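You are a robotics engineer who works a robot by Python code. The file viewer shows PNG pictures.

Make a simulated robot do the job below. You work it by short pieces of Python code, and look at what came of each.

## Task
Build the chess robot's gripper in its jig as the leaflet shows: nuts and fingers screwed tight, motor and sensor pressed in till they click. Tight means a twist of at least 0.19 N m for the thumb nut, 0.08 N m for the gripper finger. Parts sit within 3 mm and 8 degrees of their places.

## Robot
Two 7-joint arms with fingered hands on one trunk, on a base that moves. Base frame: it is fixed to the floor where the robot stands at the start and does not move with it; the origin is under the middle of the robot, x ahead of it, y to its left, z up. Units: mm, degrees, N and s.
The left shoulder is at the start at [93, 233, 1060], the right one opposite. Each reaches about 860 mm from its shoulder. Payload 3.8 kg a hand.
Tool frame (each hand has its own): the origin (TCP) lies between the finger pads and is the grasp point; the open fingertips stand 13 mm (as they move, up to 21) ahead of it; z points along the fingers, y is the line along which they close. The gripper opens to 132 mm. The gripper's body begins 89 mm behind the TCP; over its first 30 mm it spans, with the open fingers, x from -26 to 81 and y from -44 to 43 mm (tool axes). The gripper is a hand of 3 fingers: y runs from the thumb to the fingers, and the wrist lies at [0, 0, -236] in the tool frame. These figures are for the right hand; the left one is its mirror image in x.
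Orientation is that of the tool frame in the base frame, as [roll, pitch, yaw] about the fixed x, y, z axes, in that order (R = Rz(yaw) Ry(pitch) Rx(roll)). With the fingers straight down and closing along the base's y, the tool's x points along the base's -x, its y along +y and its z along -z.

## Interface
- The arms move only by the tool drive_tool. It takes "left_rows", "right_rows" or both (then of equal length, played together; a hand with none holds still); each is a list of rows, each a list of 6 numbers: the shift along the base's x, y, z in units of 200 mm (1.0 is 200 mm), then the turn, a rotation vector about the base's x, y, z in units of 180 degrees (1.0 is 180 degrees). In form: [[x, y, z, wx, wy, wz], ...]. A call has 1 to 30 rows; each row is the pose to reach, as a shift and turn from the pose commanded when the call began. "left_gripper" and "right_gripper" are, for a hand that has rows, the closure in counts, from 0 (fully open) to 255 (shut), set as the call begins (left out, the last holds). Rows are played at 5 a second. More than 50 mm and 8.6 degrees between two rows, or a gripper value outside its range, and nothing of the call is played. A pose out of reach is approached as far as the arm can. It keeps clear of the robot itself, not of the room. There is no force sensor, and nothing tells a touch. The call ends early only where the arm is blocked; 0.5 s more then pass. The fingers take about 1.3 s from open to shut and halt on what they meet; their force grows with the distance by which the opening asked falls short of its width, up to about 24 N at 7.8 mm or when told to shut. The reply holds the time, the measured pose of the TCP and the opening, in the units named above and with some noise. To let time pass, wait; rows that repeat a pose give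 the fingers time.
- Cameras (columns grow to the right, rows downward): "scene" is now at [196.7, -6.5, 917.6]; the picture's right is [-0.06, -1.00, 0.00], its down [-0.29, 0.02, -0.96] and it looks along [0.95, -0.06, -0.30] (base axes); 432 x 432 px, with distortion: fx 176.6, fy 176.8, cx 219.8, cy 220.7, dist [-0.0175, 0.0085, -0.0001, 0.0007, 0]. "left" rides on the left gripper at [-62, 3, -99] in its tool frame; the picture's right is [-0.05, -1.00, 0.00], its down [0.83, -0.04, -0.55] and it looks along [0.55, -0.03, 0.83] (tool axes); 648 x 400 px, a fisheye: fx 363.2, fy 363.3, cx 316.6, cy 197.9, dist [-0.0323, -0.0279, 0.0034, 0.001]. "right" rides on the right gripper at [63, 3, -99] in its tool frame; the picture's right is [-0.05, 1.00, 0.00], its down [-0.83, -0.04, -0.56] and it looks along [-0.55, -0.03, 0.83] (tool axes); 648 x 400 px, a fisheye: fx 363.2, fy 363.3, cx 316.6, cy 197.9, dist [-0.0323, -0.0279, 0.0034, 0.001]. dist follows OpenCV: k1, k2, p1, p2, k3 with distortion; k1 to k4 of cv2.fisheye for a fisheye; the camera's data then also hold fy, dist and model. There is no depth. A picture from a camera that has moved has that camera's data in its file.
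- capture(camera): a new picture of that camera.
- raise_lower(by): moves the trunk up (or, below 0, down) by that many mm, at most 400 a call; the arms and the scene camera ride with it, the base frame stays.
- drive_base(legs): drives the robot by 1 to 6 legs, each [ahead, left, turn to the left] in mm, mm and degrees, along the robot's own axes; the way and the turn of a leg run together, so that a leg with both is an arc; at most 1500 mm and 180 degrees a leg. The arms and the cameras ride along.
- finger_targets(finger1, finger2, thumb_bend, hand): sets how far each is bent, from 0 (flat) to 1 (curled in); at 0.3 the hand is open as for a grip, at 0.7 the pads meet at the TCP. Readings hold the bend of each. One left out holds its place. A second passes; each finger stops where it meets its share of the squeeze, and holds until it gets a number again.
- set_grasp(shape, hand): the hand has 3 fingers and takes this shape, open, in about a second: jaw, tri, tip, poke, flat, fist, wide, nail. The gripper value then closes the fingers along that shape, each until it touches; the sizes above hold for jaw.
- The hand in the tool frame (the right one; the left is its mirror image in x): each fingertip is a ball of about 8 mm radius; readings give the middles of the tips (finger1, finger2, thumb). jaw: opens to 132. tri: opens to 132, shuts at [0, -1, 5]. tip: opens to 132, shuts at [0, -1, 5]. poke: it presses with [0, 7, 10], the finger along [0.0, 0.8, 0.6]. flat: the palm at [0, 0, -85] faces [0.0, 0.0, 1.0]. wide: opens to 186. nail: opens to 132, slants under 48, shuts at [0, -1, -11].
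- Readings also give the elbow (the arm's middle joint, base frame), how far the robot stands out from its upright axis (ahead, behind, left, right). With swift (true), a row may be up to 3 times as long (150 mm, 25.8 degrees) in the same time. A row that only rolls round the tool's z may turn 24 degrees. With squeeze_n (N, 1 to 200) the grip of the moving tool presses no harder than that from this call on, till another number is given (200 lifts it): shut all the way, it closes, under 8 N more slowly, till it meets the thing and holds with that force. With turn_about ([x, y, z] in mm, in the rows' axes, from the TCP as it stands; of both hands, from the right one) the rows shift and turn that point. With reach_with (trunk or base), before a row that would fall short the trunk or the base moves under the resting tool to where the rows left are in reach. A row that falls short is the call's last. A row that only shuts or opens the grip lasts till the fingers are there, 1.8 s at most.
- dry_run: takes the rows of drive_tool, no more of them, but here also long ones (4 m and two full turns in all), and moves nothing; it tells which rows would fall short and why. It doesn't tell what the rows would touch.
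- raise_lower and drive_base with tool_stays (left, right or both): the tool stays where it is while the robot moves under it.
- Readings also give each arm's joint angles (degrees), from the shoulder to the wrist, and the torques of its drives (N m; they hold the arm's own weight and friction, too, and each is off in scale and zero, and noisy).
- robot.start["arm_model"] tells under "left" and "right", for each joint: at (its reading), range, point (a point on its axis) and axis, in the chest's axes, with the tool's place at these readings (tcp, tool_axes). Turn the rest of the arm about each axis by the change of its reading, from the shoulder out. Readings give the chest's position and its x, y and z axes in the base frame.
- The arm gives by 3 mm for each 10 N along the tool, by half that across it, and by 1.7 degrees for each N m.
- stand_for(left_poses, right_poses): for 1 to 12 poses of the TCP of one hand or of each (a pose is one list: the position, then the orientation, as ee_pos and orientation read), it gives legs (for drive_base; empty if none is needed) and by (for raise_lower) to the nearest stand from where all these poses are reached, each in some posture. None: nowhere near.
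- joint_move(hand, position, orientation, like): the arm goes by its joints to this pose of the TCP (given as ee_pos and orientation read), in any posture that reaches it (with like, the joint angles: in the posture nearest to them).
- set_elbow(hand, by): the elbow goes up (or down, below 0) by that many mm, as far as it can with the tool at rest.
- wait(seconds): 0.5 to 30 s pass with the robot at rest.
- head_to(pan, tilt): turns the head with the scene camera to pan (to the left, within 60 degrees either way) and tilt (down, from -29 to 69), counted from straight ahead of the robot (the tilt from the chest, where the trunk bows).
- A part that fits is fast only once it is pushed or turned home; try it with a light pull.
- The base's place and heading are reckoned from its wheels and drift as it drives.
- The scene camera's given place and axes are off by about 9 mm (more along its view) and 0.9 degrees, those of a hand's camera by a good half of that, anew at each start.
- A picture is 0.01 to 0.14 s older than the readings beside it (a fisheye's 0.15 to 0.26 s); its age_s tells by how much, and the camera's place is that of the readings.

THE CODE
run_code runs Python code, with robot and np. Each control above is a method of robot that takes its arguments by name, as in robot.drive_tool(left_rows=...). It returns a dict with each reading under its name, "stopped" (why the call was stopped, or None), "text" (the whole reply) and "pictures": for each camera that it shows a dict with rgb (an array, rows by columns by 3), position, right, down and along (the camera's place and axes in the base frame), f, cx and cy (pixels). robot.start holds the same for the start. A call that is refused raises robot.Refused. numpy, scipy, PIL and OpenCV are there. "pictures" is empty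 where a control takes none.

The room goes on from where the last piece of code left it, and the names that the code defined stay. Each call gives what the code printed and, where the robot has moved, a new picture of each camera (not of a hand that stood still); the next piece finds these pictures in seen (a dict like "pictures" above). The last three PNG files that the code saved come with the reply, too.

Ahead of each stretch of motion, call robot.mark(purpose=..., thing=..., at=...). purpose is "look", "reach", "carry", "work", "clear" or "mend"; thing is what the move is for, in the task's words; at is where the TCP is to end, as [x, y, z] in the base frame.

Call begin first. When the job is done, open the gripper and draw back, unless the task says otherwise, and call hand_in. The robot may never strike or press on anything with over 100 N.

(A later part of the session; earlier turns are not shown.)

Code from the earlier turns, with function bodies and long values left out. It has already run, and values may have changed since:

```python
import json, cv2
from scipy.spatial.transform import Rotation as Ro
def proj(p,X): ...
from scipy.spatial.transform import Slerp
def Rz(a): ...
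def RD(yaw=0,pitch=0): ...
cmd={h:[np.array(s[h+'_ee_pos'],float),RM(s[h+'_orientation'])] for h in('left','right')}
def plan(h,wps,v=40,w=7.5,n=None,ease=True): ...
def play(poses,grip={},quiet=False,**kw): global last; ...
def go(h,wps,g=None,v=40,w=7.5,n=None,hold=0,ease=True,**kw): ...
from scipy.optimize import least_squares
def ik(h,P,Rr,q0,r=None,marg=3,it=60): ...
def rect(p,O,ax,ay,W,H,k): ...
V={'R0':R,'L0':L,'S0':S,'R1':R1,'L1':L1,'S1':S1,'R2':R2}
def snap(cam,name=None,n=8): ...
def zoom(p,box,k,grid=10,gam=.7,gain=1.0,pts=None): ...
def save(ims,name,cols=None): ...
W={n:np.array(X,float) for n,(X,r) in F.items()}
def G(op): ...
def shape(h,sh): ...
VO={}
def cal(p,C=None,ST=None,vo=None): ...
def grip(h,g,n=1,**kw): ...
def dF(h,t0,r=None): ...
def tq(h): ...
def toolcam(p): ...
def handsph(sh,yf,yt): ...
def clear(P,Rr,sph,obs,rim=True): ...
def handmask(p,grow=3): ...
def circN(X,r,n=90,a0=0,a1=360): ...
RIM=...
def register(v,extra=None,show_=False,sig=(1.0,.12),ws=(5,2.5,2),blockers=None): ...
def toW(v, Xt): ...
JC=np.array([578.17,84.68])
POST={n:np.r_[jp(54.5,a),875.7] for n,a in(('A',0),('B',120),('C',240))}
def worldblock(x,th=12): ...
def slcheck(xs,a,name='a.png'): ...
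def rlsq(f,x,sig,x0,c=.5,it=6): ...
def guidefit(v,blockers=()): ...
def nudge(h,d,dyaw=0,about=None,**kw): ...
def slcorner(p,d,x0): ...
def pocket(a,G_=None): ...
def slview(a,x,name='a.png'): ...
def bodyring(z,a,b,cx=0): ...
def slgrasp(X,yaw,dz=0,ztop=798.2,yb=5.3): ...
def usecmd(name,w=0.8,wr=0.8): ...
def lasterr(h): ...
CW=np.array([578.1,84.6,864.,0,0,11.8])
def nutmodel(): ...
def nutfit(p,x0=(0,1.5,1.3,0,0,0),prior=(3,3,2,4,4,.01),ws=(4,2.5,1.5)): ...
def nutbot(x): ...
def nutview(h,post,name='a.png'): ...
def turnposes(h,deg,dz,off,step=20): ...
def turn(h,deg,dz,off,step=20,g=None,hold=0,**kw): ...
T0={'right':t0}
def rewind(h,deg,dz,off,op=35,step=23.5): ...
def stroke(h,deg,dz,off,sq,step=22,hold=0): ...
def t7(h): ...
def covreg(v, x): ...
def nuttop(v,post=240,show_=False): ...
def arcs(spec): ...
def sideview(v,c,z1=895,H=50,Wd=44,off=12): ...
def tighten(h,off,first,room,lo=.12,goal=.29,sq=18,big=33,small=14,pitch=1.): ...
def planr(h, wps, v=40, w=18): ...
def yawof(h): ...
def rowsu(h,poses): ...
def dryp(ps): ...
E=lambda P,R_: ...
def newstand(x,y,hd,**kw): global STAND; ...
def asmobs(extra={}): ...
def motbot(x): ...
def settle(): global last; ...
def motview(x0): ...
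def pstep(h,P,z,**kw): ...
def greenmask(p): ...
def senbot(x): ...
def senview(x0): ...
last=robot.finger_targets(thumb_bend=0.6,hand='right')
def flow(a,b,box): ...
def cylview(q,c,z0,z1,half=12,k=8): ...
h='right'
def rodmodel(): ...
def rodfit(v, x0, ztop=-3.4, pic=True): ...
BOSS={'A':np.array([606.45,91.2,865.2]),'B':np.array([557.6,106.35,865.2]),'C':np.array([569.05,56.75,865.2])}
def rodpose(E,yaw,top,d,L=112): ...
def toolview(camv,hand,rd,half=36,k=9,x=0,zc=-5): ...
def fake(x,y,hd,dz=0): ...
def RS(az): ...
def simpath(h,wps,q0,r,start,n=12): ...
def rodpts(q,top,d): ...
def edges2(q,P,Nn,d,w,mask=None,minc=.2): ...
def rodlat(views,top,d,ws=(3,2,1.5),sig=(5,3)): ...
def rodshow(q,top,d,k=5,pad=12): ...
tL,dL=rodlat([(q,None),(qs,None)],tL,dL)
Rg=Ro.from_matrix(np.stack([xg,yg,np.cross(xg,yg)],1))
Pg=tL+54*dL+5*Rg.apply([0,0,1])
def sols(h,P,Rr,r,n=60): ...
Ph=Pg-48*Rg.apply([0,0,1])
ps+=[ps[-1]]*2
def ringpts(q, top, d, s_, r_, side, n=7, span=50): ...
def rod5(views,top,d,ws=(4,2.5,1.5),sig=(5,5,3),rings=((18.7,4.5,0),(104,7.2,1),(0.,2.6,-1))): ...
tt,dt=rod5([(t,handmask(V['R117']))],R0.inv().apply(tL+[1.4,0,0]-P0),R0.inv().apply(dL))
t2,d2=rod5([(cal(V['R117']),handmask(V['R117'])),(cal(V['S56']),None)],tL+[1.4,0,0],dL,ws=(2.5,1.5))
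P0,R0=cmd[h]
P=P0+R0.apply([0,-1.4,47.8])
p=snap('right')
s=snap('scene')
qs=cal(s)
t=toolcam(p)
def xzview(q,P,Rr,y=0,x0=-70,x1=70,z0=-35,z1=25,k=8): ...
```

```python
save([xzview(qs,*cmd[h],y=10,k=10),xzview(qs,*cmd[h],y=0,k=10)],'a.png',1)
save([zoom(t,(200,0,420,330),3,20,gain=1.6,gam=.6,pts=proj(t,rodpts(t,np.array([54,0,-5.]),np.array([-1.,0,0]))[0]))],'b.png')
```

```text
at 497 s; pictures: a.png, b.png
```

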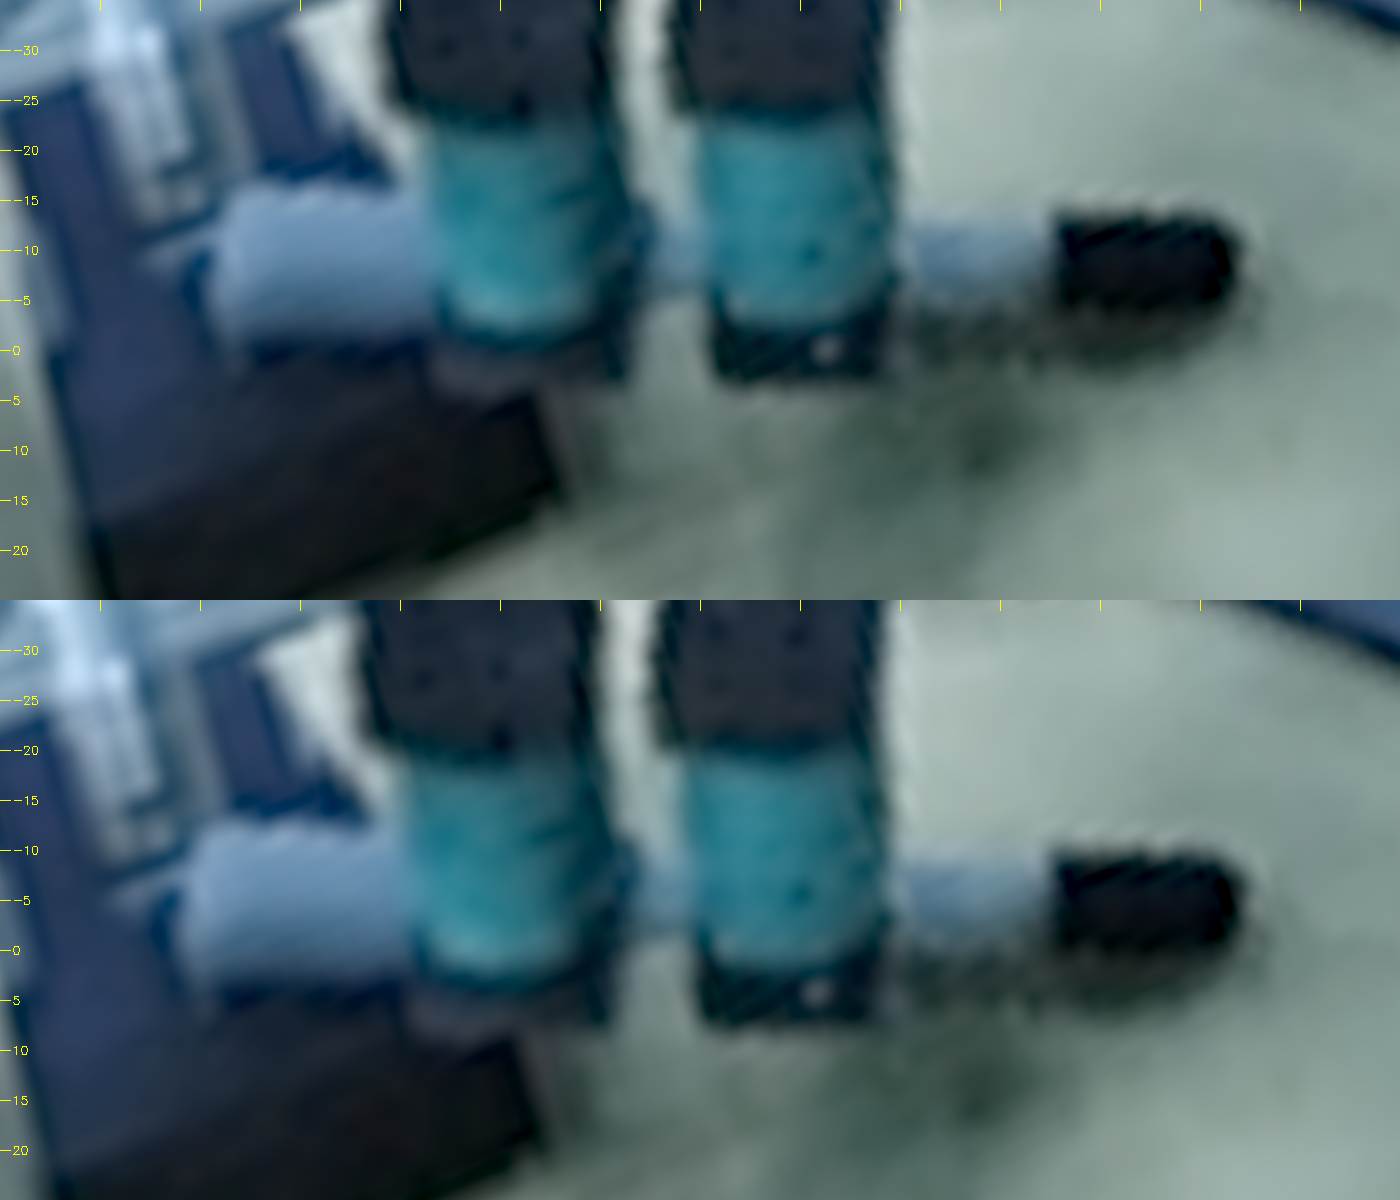

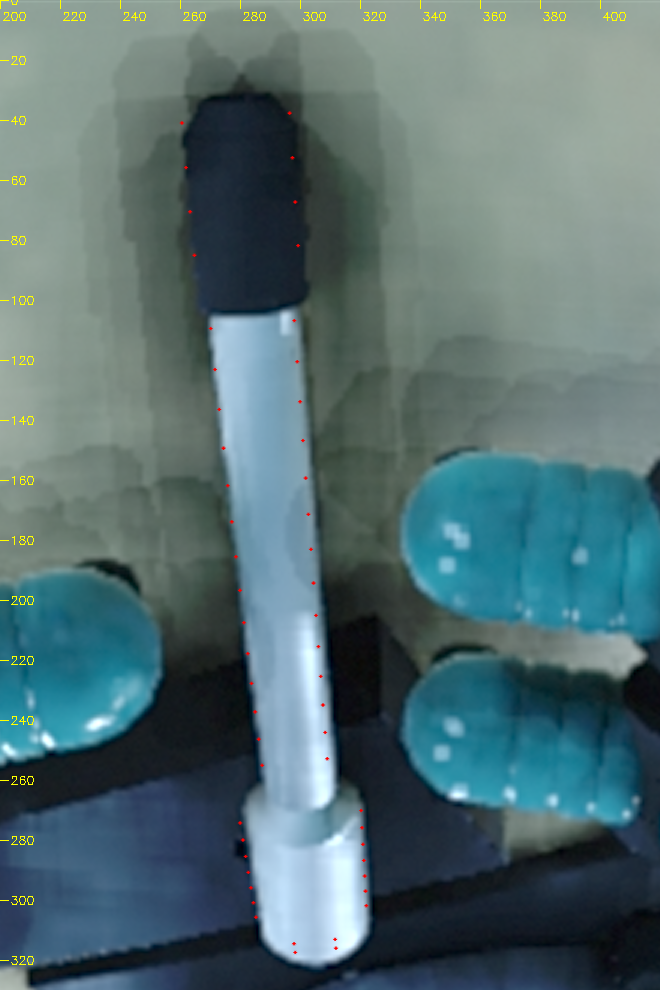

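```python
r=grip(h,255,1,squeeze_n=8);print(r['right_fingertips'],r['right_bend'],dF(h,T0[h]))
p=snap('right',n=3);pa=p
P=cmd[h][0].copy();zt=cmd[h][1].apply([0,0,-1.])
ps=[(P+zt*z,cmd[h][1]) for z in (3,9,16,22,22,22,22)]
r=play({h:ps});print(r['right_fingertips'],r['right_bend'])
p=snap('right');usecmd(p['name']);s=snap('scene');VO[s['name']]=VO['S57'].copy();register(s['name'],sig=(3,.1),ws=(3,2,1.5))
qs=cal(s);t=toolcam(p)
save([xzview(qs,*cmd[h],y=0,k=10)],'a.png',1)
save([zoom(toolcam(pp),(200,0,420,330),3,20,gain=1.6,gam=.6,pts=proj(t,rodpts(t,np.array([54,0,-5.]),np.array([-1.,0,0]))[0])) for pp in(pa,p)],'b.png')
```

```text
t 498.6 stopped None
  right [576.0, -102.2, 794.4] [179.8, 14.4, -102.7] open 1.3 q [110.2, 62.7, -77.3, 116.0, 87.2, -69.7, -76.5] err [-1.71  0.21  1.19]
[[12.7, 7.0, -11.0], [-11.8, 6.9, -11.0], [-0.3, -12.7, -11.4]] [0.75, 0.75, 0.88] -0.31376695653654196
R119 tcp [ 575.47 -101.76  793.35] err [-2.24  0.64  0.15] rot err [-0.27  0.16 -0.17] tips [[12.7, 7.0, -11.0], [-11.8, 6.9, -11.0], [-0.3, -12.7, -11.4]] 1.3
t 500.2 stopped None
  right [575.4, -106.9, 816.0] [179.8, 14.4, -102.7] open 0.6 q [111.7, 64.4, -75.7, 117.0, 89.8, -71.5, -77.0] err [-1.08  0.98  1.52]
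[[12.3, 8.2, -10.6], [-12.1, 8.4, -10.8], [0.1, -11.2, -10.7]] [0.74, 0.74, 0.88]
R120 tcp [ 574.86 -107.29  815.13] err [-1.62  0.59  0.65] rot err [-0.29  0.16 -0.16] tips [[12.3, 8.2, -10.6], [-12.1, 8.4, -10.8], [0.1, -11.2, -10.7]] 0.6
S58
S58 reg [-3.68 -2.26  0.58  0.04 -0.02 -0.  ] n 131 med px 0.25
at 500 s; pictures: scene, right, a.png, b.png
```

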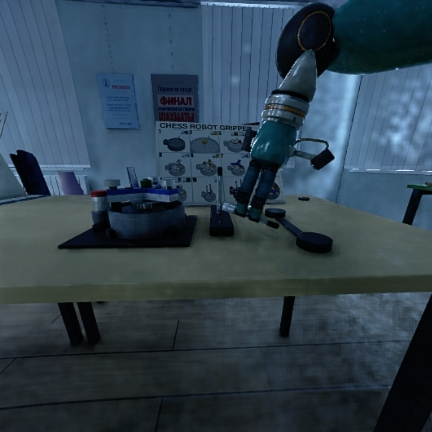

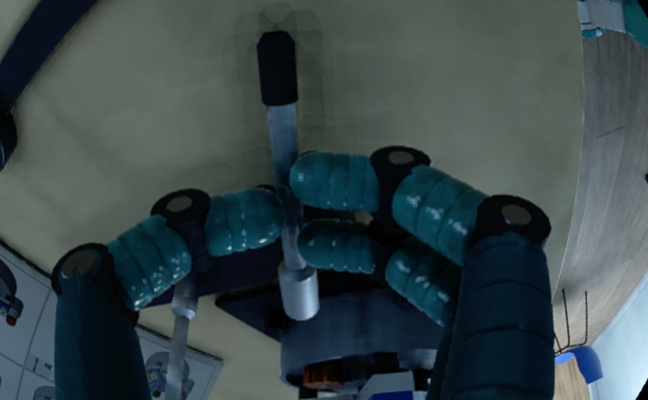

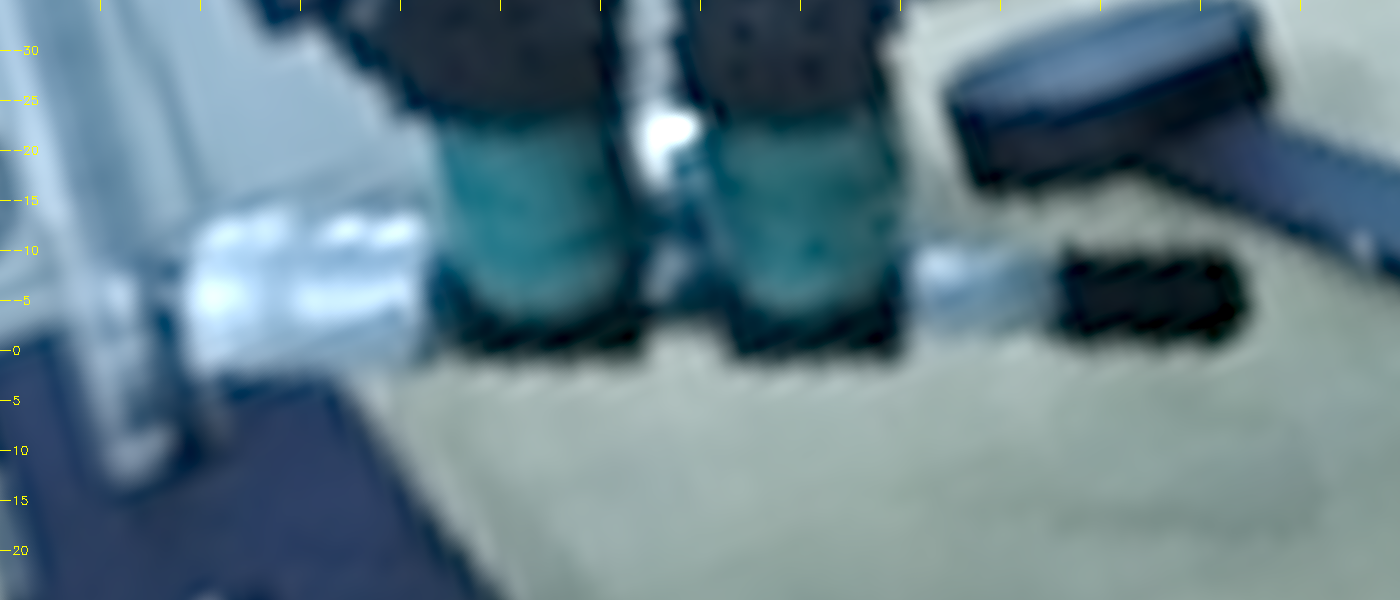

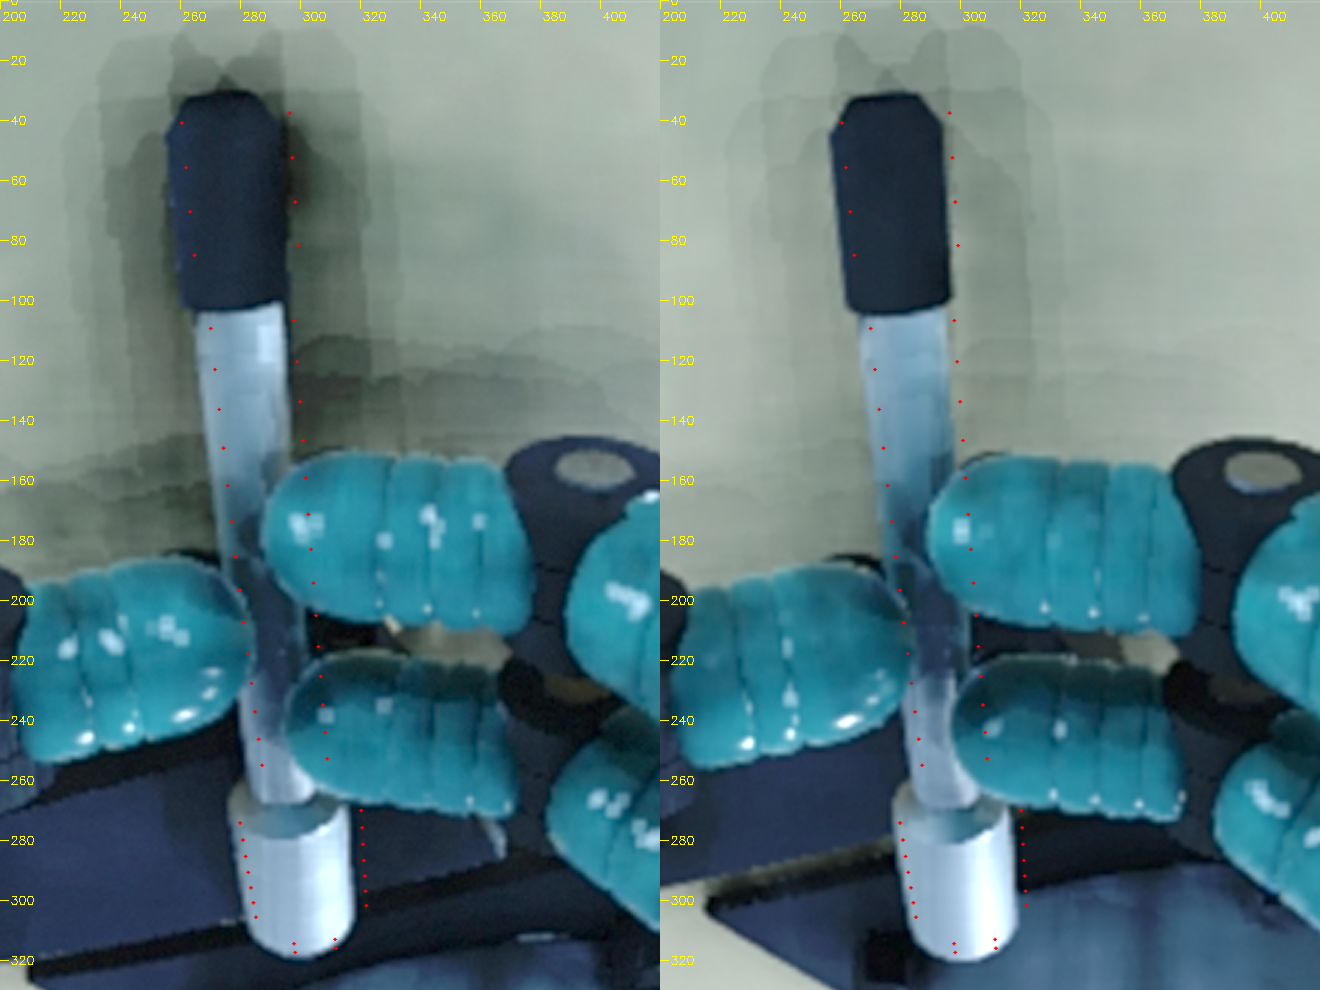

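```python
tt=np.array([54.,-1.,-5.3]);dt=np.array([-1.,0,0])
def rodsph(tt,dt): return np.array([[*(tt+s_*dt),r_] for s_,r_ in((3,4.7),(15,4.7),(30,4),(70,4),(86,7.5),(98,7.5),(110,3))])
def fullsph(hh,sh,yf,yt):
    sg=1 if hh=='right' else -1
    b=[[0,y,-112,28] for y in(-18,0,18)]+[[sg*68,3,-108,22],[sg*80,3,-125,14],[sg*50,3,-135,14],[0,0,-140,46],[0,0,-180,42],[0,0,-236,48]]
    return np.vstack([handsph(sh,yf,yt),b])
def obs(rack=('f2','f3'),inst=()):
    o=asmobs({'sensor':(*JC[:2],10.4,878.2),'motor':(*W['cup'][:2],14,858.5)})
    for n in rack: o[n]=(*W[n][:2],4.7,901.2);o[n+'k']=(*W[n][:2],7.5,822)
    for n in inst: o['F'+n]=(*BOSS[n][:2],4.7,975);o['F'+n+'k']=(*BOSS[n][:2],7.5,895)
    return o
def pathclear(ps,sph,o): return [clear(P,Rr,sph,o) for P,Rr in ps]
def sidepose(E,az,tt,dt,L=112):
    Rt=Ro.align_vectors([[-1.,0,0]],[dt])[0];Rr=RS(az)*Rt;return np.array(E,float)-Rr.apply(tt+L*dt),Rr
P0,R0=cmd[h];wA=sidepose([*BOSS['A'][:2],889],58,tt,dt)
sl=Slerp([0,1],Ro.concatenate([R0,RS(70)]))
wps=[(P0+[5,5,55],sl(.1)),([590,-65,925],sl(.45)),([597,-5,953],sl(.85)),([602,45,953],RS(66)),wA]
ps=plan(h,wps,v=40,w=8.2);print(len(ps))
sph=np.vstack([fullsph(h,'nail',8,11),rodsph(tt,dt)])
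print(pathclear(ps,sph,obs()))
print([int((P+Rr.apply(sph[:,:3])-np.outer(sph[:,3],[0,0,1]))[:,2].min()) for P,Rr in ps])
qq=np.array(last['right_joint angles'])
for i,(p_,r_) in enumerate(ps):
    qq,e_,el=ik(h,p_,r_,qq)
    if i%3==0 or i==len(ps)-1: print(i,np.round(qq),round(e_,1),np.round(el))
dryp({h:ps})
```

```text
24
[(65.2, 'f2'), (67.4, 'f2'), (67.2, 'f2'), (65.2, 'f2'), (64.1, 'nutC'), (62.3, 'nutC'), (60.4, 'nutC'), (58.4, 'nutC'), (56.3, 'nutC'), (54.1, 'nutC'), (52.1, 'nutC'), (50.4, 'nutC'), (48.7, 'nutC'), (46.8, 'nutC'), (44.5, 'nutC'), (41.6, 'nutC'), (38.0, 'nutC'), (33.7, 'nutC'), (29.0, 'nutC'), (24.5, 'nutC'), (22.5, 'nutC'), (28.3, 'nutC'), (19.3, 'sensor'), (14.2, 'nutA')]
[811, 839, 860, 874, 884, 889, 894, 896, 898, 899, 900, 900, 901, 903, 905, 903, 902, 900, 898, 896, 894, 893, 889, 888]
0 [113.  65. -75. 118.  89. -72. -78.] 0.1 [ 529. -461. 1070.]
3 [122.  63. -76. 125.  80. -79. -84.] 0.0 [ 530. -445. 1108.]
6 [126.  61. -79. 132.  65. -83. -90.] 0.0 [ 531. -429. 1123.]
9 [128.  59. -85. 139.  47. -85. -98.] 0.0 [ 533. -419. 1126.]
12 [  73.   30.  -33.  141.   10. -103. -169.] 4.3 [ 481. -368.  831.]
15 [  77.   49.  -46.  141.    7.  -76. -169.] 8.4 [ 500. -452.  893.]
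18 [  85.   62.  -61.  137.   -5.  -51. -169.] 0.0 [ 505. -492.  954.]
21 [  97.   61.  -75.  126.  -22.  -34. -169.] 0.0 [ 526. -465.  992.]
23 [ 105.   49.  -82.  121.  -19.  -50. -169.] 0.0 [ 547. -393.  997.]
every row is in reach
at 500 s; pictures: scene
```

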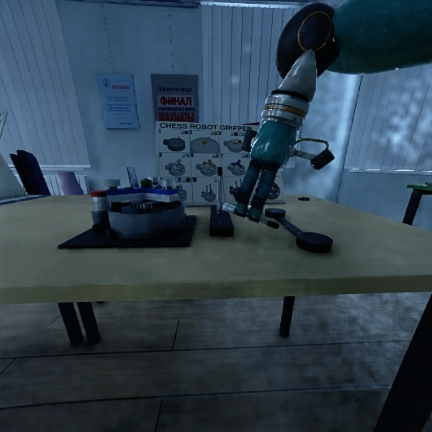

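```python
def trial(wps,step=4,v=40):
    ps=plan(h,wps,v=v,w=8.2);c=pathclear(ps,sph,obs());qq=np.array(last['right_joint angles']);print(len(ps),min(c[:-2]))
    for i,(p_,r_) in enumerate(ps):
        qq,e_,el=ik(h,p_,r_,qq)
        if i%step==0 or i==len(ps)-1: print('  ',i,np.round(qq),round(e_,1),np.round(el),np.round(p_))
    return ps
sl=Slerp([0,1],Ro.concatenate([R0,RS(62)]))
psA=trial([(P0+[12,12,60],sl(.1)),([618,-25,945],sl(.4)),([622,45,965],sl(.7)),([610,85,960],sl(.96)),wA],3)
dryp({h:psA})
```

```text
23 (26.9, 'sensor')
   0 [113.  64. -75. 117.  89. -73. -78.] 0.2 [ 530. -460. 1070.] [ 578. -107.  825.]
   3 [124.  61. -75. 119.  83. -81. -85.] 0.0 [ 534. -429. 1112.] [594. -87. 892.]
   6 [130.  55. -79. 121.  71. -85. -94.] 0.0 [ 536. -392. 1135.] [611. -54. 928.]
   9 [ 133.   50.  -84.  124.   55.  -85. -103.] 0.0 [ 537. -364. 1146.] [619. -19. 948.]
   12 [ 135.   47.  -91.  127.   37.  -83. -111.] 0.0 [ 537. -345. 1149.] [621.  16. 960.]
   15 [ 135.   46. -100.  128.   17.  -78. -120.] 0.0 [ 538. -339. 1146.] [622.  46. 965.]
   18 [ 135.   47. -109.  127.   -4.  -70. -128.] 0.0 [ 539. -347. 1141.] [615.  65. 964.]
   21 [ 134.   46. -115.  122.  -24.  -61. -135.] 0.0 [ 541. -344. 1134.] [610.  90. 954.]
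   22 [ 134.   44. -116.  120.  -25.  -62. -136.] 0.3 [ 542. -335. 1130.] [610.  95. 947.]
every row is in reach
at 500 s; pictures: scene
```

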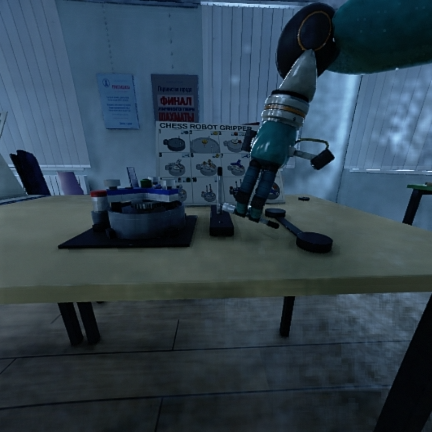

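```python
PL=np.array([588,198,995.]);psL=plan('left',[([520,270,975],RD(117)),(PL,RD(125))],n=len(psA)-4)
psR=psA+[psA[-1]]*2;psL=[tuple(cmd['left'])]*4+psL
if dryp({'right':psR,'left':psL+[psL[-1]]*(len(psR)-len(psL))}):
    robot.mark(purpose='carry',thing='gripper finger',at=wA[0].tolist())
    r=play({'right':psR,'left':psL});print(r['right_fingertips'],r['right_elbow'])
    p=snap('right');s=snap('scene');l=snap('left');T0[h]=tq(h)
    save([zoom(cal(p),(0,0,648,400),2,0,gain=1.3,pts=np.vstack([proj(cal(p),circN(BOSS['A'],6.8,20)[0]),proj(toolcam(p),rodpts(toolcam(p),tt,dt)[0])]))],'a.png')
    save([zoom(cal(l),(0,0,648,400),2,0,gain=1.3,pts=proj(cal(l),circN(BOSS['A'],6.8,20)[0]))],'b.png')
```

```text
every row is in reach
t 505.7 stopped None
  right [608.4, 95.1, 948.3] [20.3, -89.8, -142.3] open 0.5 q [135.3, 43.4, -117.9, 120.4, -25.1, -63.0, -134.2] err [-1.71 -0.06  1.3 ]
  left [587.1, 198.7, 995.1] [179.7, 0.0, -55.1] open 43.0 q [132.5, 69.7, -77.6, 85.6, -71.8, 102.9, 70.6] err [-0.9  0.7  0.1]
[[11.8, 7.5, -10.0], [-12.1, 8.4, -10.8], [0.1, -11.2, -10.7]] [539.9, -329.8, 1135.1]
R121 tcp [608.4   97.19 947.83] err [-1.7   2.03  0.83] rot err [ 0.06 -0.16  0.04] tips [[11.8, 7.5, -10.0], [-12.1, 8.4, -10.8], [0.1, -11.2, -10.7]] 0.5
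S59
L46 tcp [587.49 198.47 994.07] err [-0.51  0.47 -0.93] rot err [-0.17  0.1  -0.19] tips [[-11.8, 30.4, 5.9], [12.3, 29.6, 4.9], [-0.2, -31.2, 4.4]] 43.0
at 506 s; pictures: scene, right, left, a.png, b.png
```

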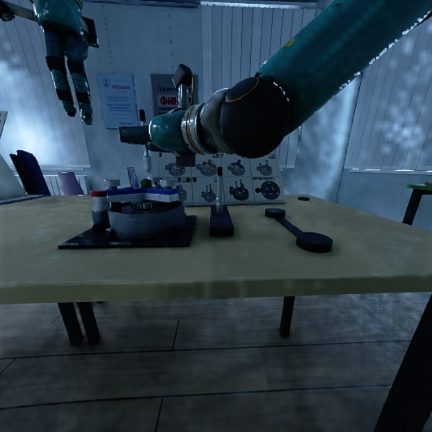

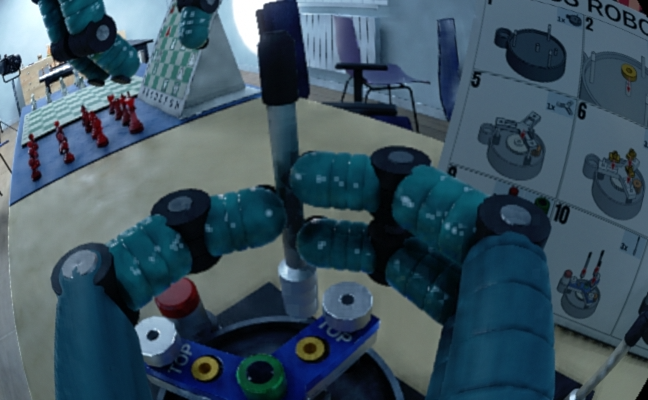

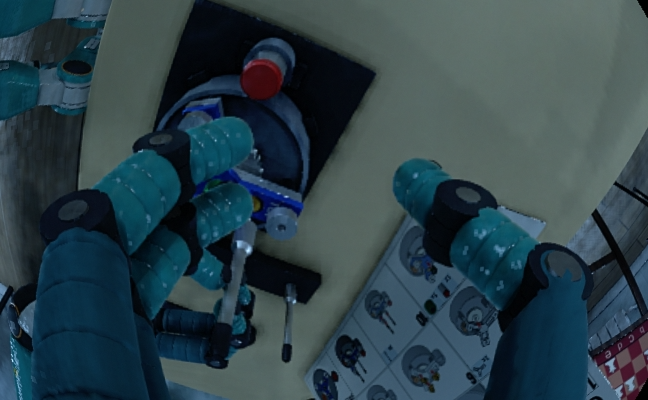

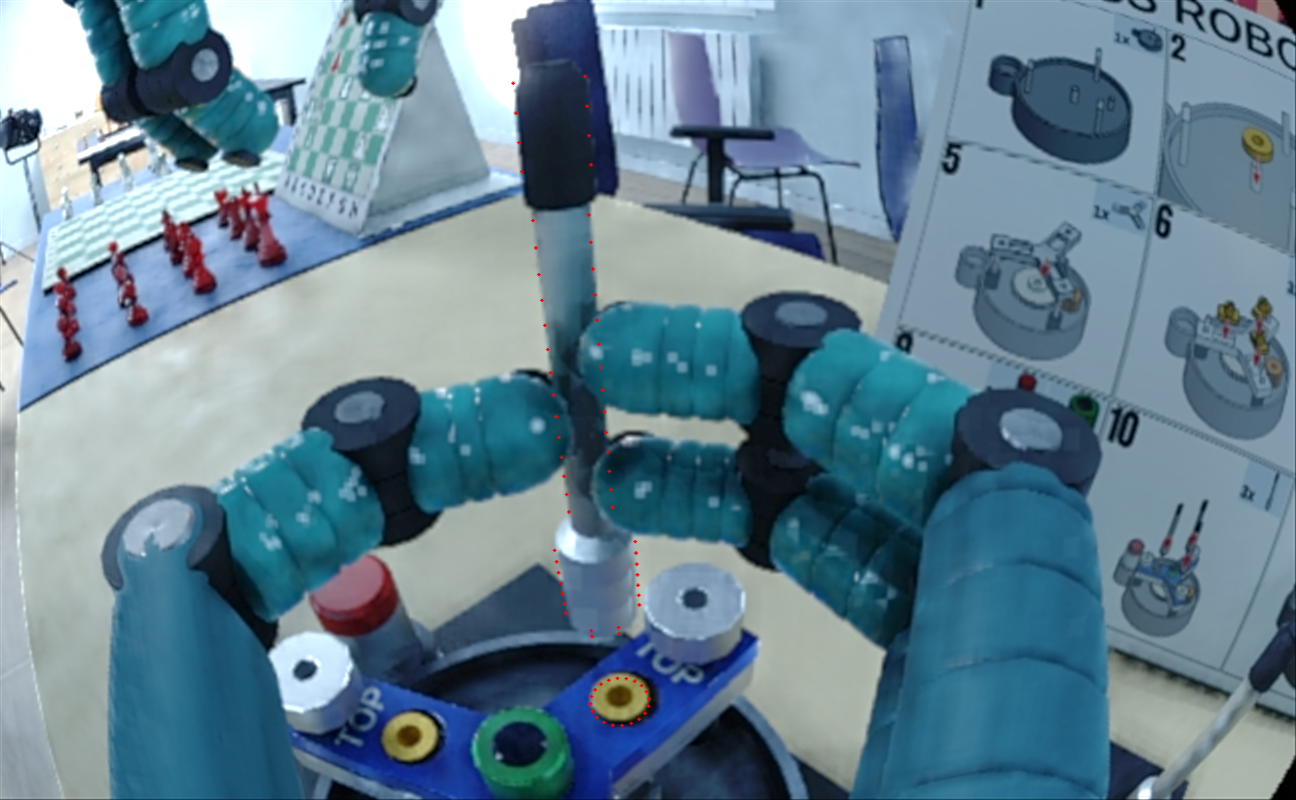

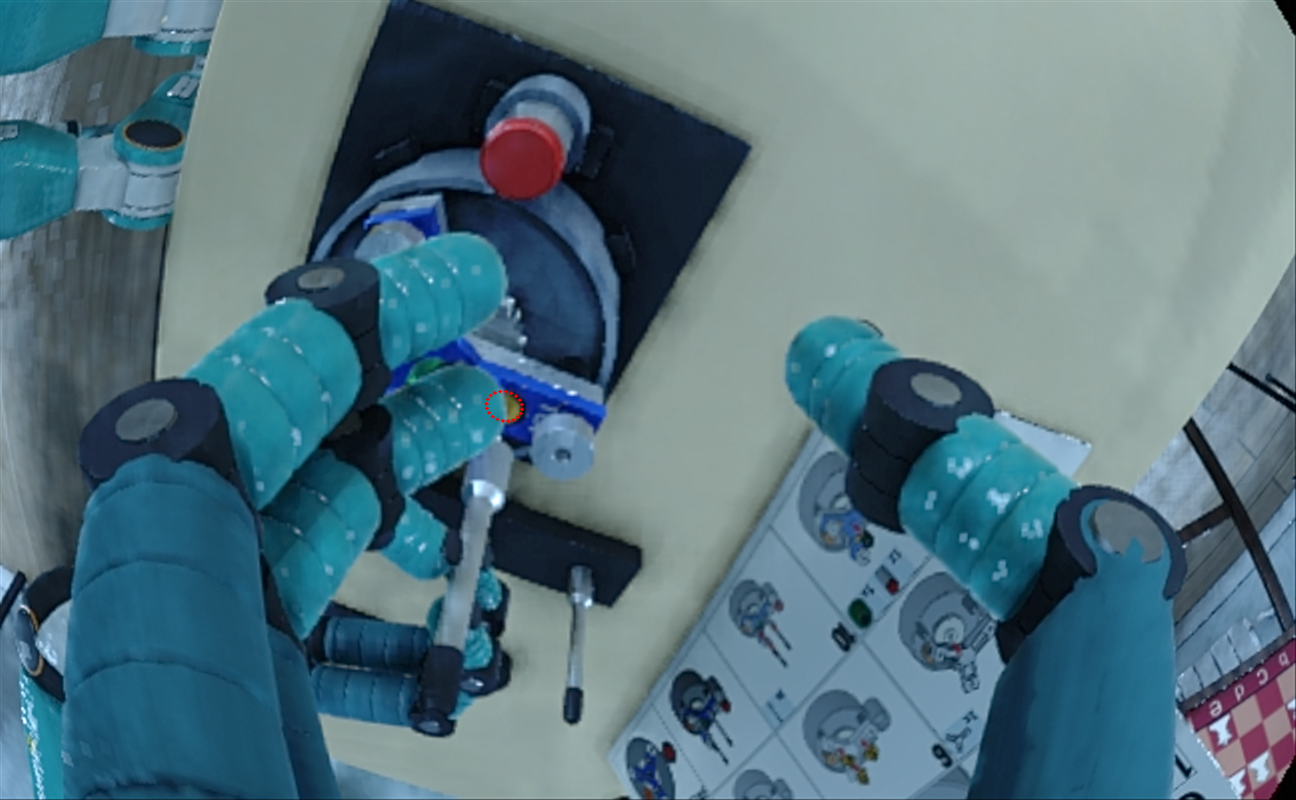

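```python
def extras(skip=()):
    ex=[circN([*POST[n][:2],880.],12.3,40)+(0,) for n in 'ABC' if 'nut'+n not in skip]
    ex+=[circN(BOSS[n],6.8,30)+(-1,) for n in 'ABC' if n not in skip]
    ex+=[circN([*W['cup'][:2],858.5],MR,30)+(0,)] if 'motor' not in skip else []
    return ex
print(POST)
MR=12.
for v in ['R121','L46']:
    usecmd(v,w=.3,wr=.8);register(v,extra=extras(('motor',)),blockers=worldblock(CW,19)[:0],sig=(2,.12),ws=(4,2.5,1.5))
VO['S59']=VO['S58'].copy();register('S59',sig=(3,.1),ws=(3,2,1.5))
qr,ql,qs=cal(V['R121']),cal(V['L46']),cal(V['S59'])
PROF=np.array([(5,4.65),(8,4.65),(12,4.65),(16,4.65)]+[(s_,3.95) for s_ in range(23,76,4)]+[(s_,7.3) for s_ in range(84,103,3)]+[(108.5,2.8),(110.5,2.8)])
tw=toW('R121',tt);dw=toW('R121',tt+dt)-tw;print(tw,dw,tw+112*dw)
t2,d2=rod5([(qr,handmask(V['R121'])),(ql,handmask(V['L46'])),(qs,None)],tw,dw,ws=(3,2,1.5));print(t2,d2*100,t2+112*d2)
save([rodshow(qr,t2,d2,3,20),rodshow(ql,t2,d2,6,20),rodshow(qs,t2,d2,12,8)],'a.png')
allp=np.vstack([e[0] for e in extras(('motor',))]+[circN(RIM[:3],RIM[4],90)[0]])
save([zoom(qr,(130,270,400,400),4,0,gain=1.5,pts=proj(qr,allp)),zoom(ql,(140,60,330,260),4,0,gain=1.5,pts=proj(ql,allp))],'b.png',1)
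```

```text
{'A': array([631.46,  96.1 , 875.7 ]), 'B': array([541.63, 125.12, 875.7 ]), 'C': array([561.42,  32.82, 875.7 ])}
R121 reg [-1.79 -0.83  0.99 -0.12 -0.06 -0.37] n 169 med px 0.24
L46 reg [ 0.72  1.06  2.87  0.01  0.46 -0.02] n 130 med px 0.25
S59 reg [-3.34 -2.03  0.37  0.03 -0.03 -0.  ] n 132 med px 0.26
[ 604.3    90.64 1002.44] [ 0. -0. -1.] [604.49  90.43 890.44]
n [52, 55, 70] med 0.19
[ 605.38   92.52 1000.62] [   0.55    0.56 -100.  ] [605.99  93.14 888.62]
at 506 s; pictures: a.png, b.png
```

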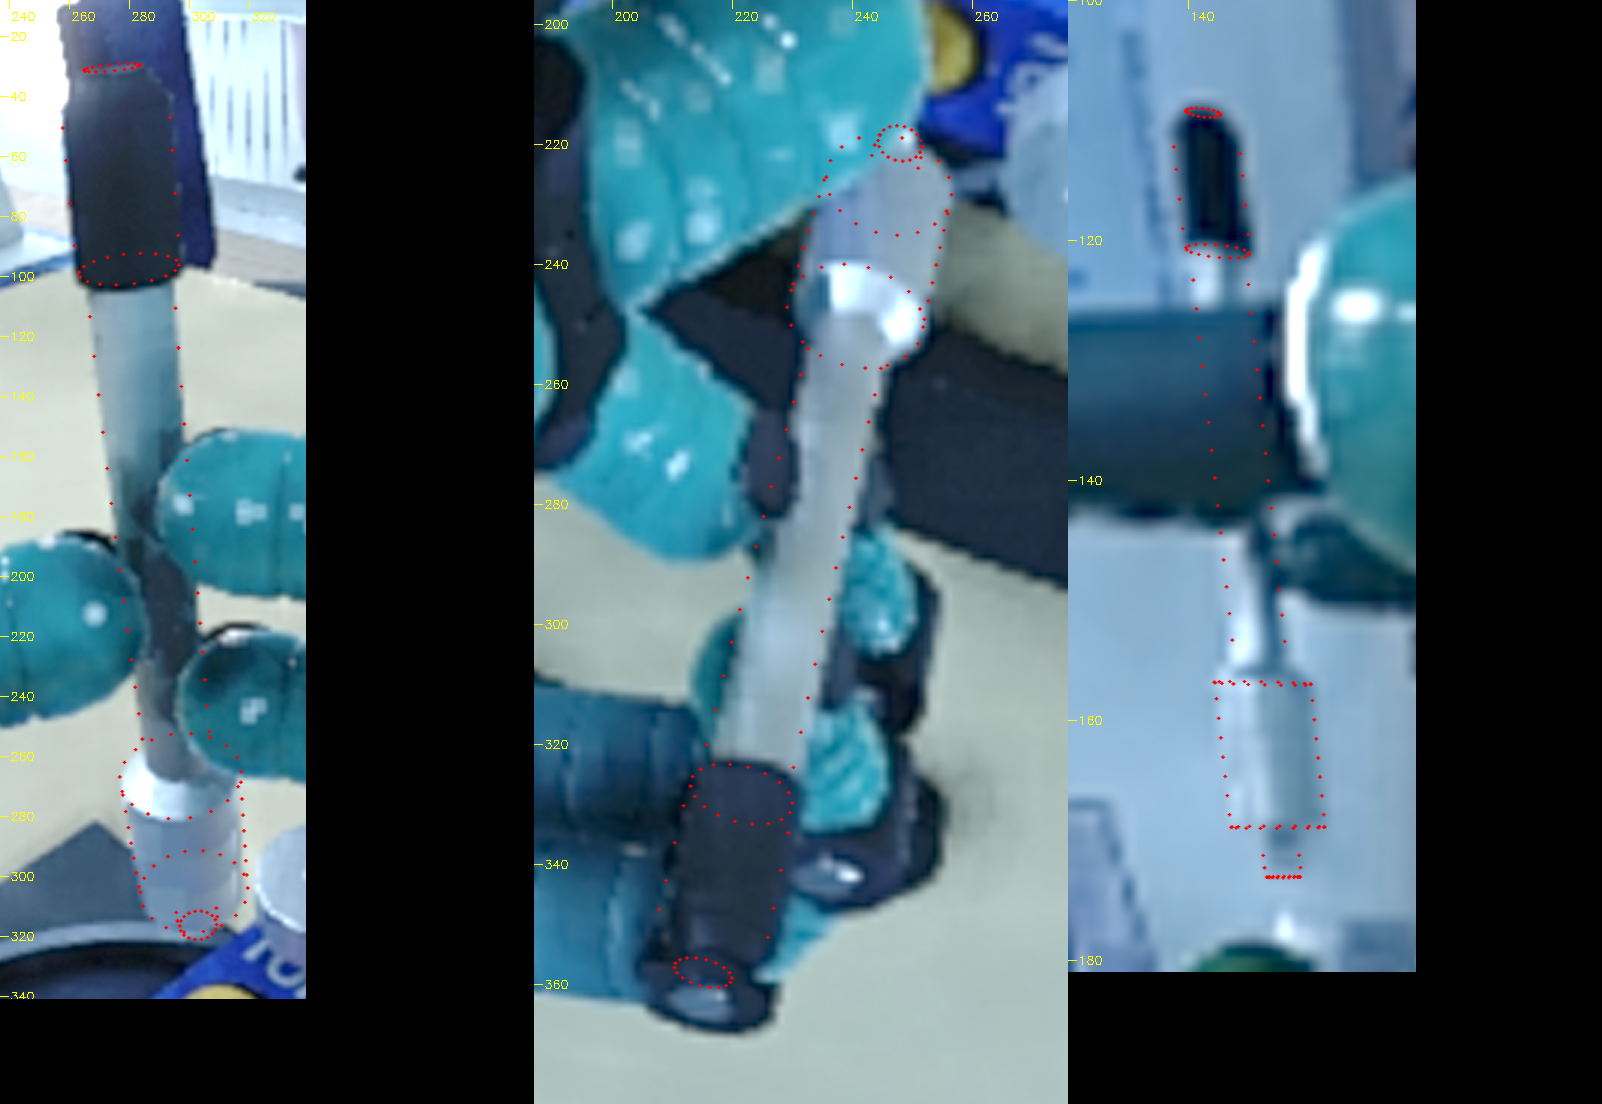

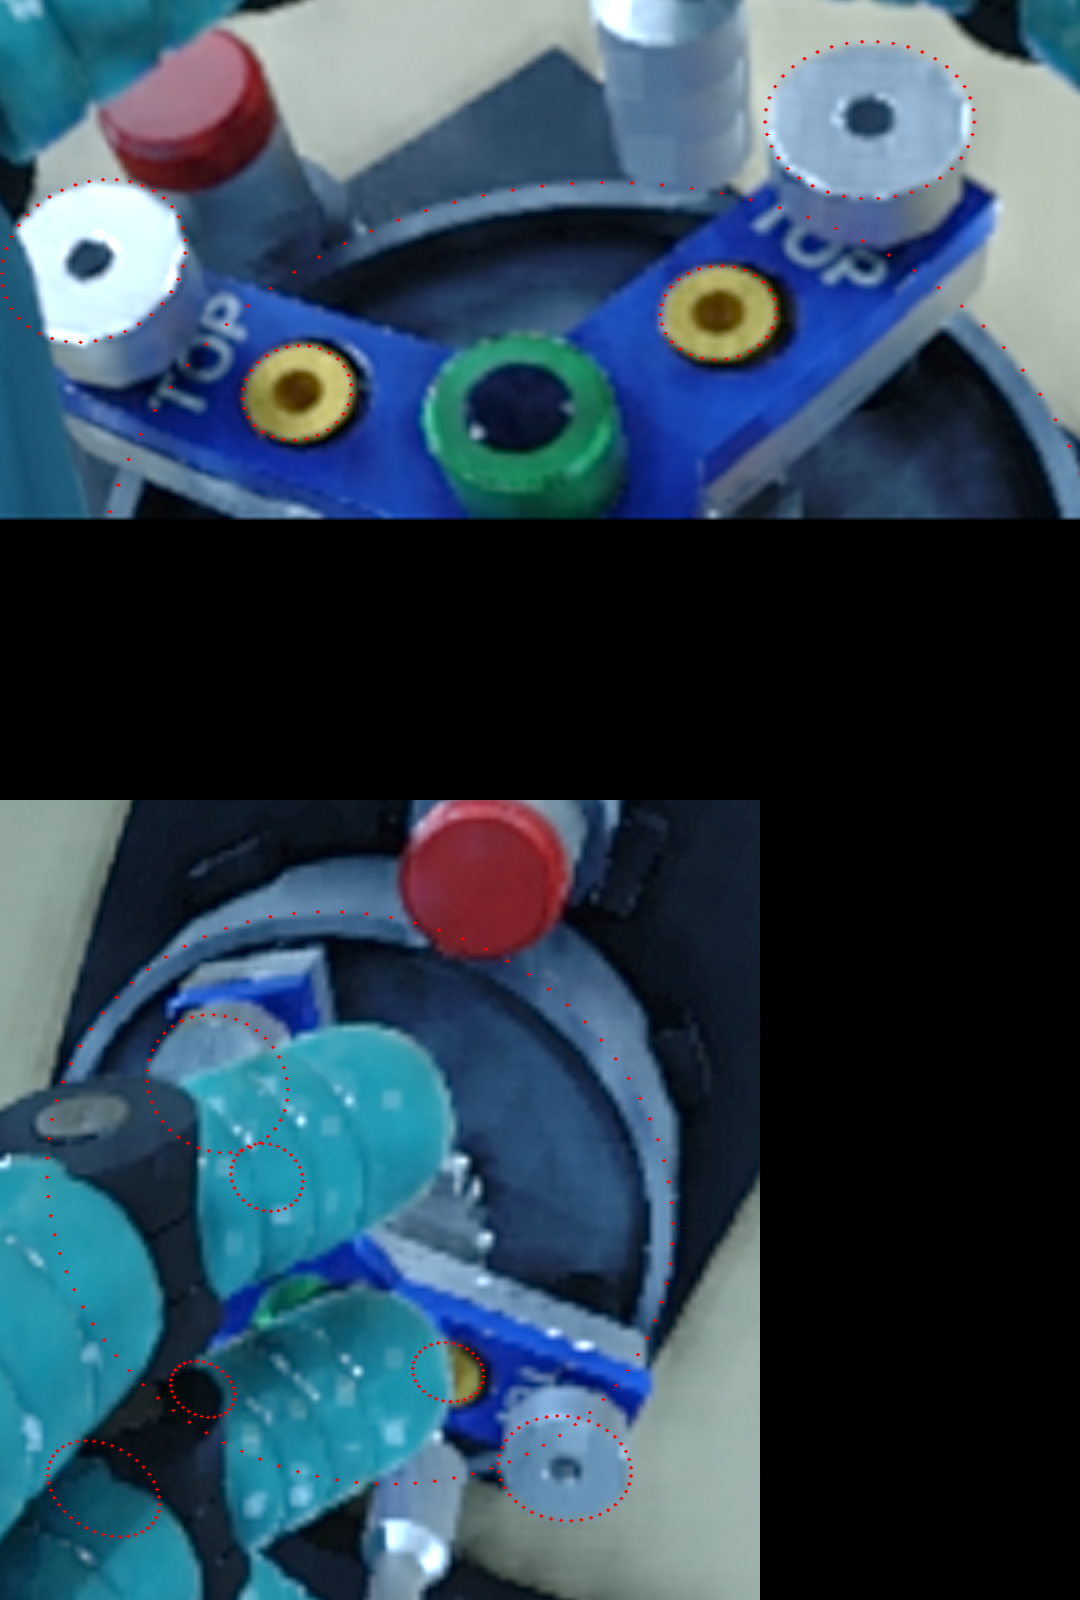

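```python
A=BOSS['A'];P=cmd[h][0]+[.8,-1.3,-19.];PL=np.r_[(A+66*Rz(126).apply([1,0,0]))[:2],1000.]
robot.mark(purpose='carry',thing='gripper finger',at=P.tolist())
psR=plan(h,[(P,None)],n=5);psL=plan('left',[(PL,RD(126))],n=5)
r=play({'right':psR+[psR[-1]]*2,'left':psL},{'left':G(36)});T0[h]=tq(h)
def look3(top,d,skip=('motor',),s_=True):
    p=snap('right');l=snap('left');prev='S%d'%max(int(k[1:]) for k in V if k[0]=='S');s=snap('scene')
    for v in (p['name'],l['name']):
        usecmd(v,w=.3,wr=.8);register(v,extra=extras(skip),sig=(2,.1),ws=(4,2.5,1.5))
    VO[s['name']]=VO[prev].copy();register(s['name'],sig=(3,.1),ws=(3,2,1.5))
    qr,ql,qs=cal(p),cal(l),cal(s)
    t2,d2=rod5([(qr,handmask(p)),(ql,handmask(l)),(qs,None)],top,d,ws=(3,2,1.5));print('top',t2,'tilt%',d2[:2]*100,'end',t2+112*d2)
    return t2,d2,qr,ql,qs
t2,d2,qr,ql,qs=look3(t2+[.8,-1.3,-19.],d2,('motor','A'))
save([rodshow(qr,t2,d2,3,30),rodshow(ql,t2,d2,6,25),rodshow(qs,t2,d2,12,8)],'a.png')
save([cylview(q_,A,855,900,half=20,k=16) for q_ in(qr,ql)],'b.png')
```

```text
t 507.2 stopped None
  right [609.7, 93.9, 928.8] [11.7, -89.9, -133.8] open 0.5 q [132.6, 42.3, -118.4, 119.1, -27.4, -64.0, -133.9] err [-1.21  0.04  0.8 ]
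  left [565.3, 145.0, 1000.4] [179.9, 0.1, -54.0] open 35.7 q [134.2, 67.3, -76.2, 92.6, -69.2, 102.3, 81.8] err [-2.36  0.4   0.4 ]
R122 tcp [610.31  94.41 929.53] err [-0.59  0.55  1.53] rot err [ 0.05 -0.07 -0.04] tips [[11.8, 7.5, -10.0], [-12.1, 8.4, -10.8], [0.1, -11.2, -10.7]] 0.5
L47 tcp [ 565.99  145.19 1000.1 ] err [-1.67  0.6   0.1 ] rot err [-0.06  0.07 -0.1 ] tips [[-11.1, 25.7, 5.2], [12.0, 26.4, 6.4], [-0.1, -27.2, 3.9]] 35.7
S60
R122 reg [-1.87  0.98 -0.19 -0.07  0.01 -0.04] n 103 med px 0.21
L47 reg [-2.06  2.35  1.42 -0.23 -0.05 -0.03] n 224 med px 0.28
S60 reg [-4.45 -2.15  0.75  0.01 -0.03 -0.  ] n 132 med px 0.26
n [53, 74, 71] med 0.25
top [606.42  92.34 980.76] tilt% [0.37 0.38] end [606.84  92.76 868.76]
at 507 s; pictures: scene, right, left, a.png, b.png
```

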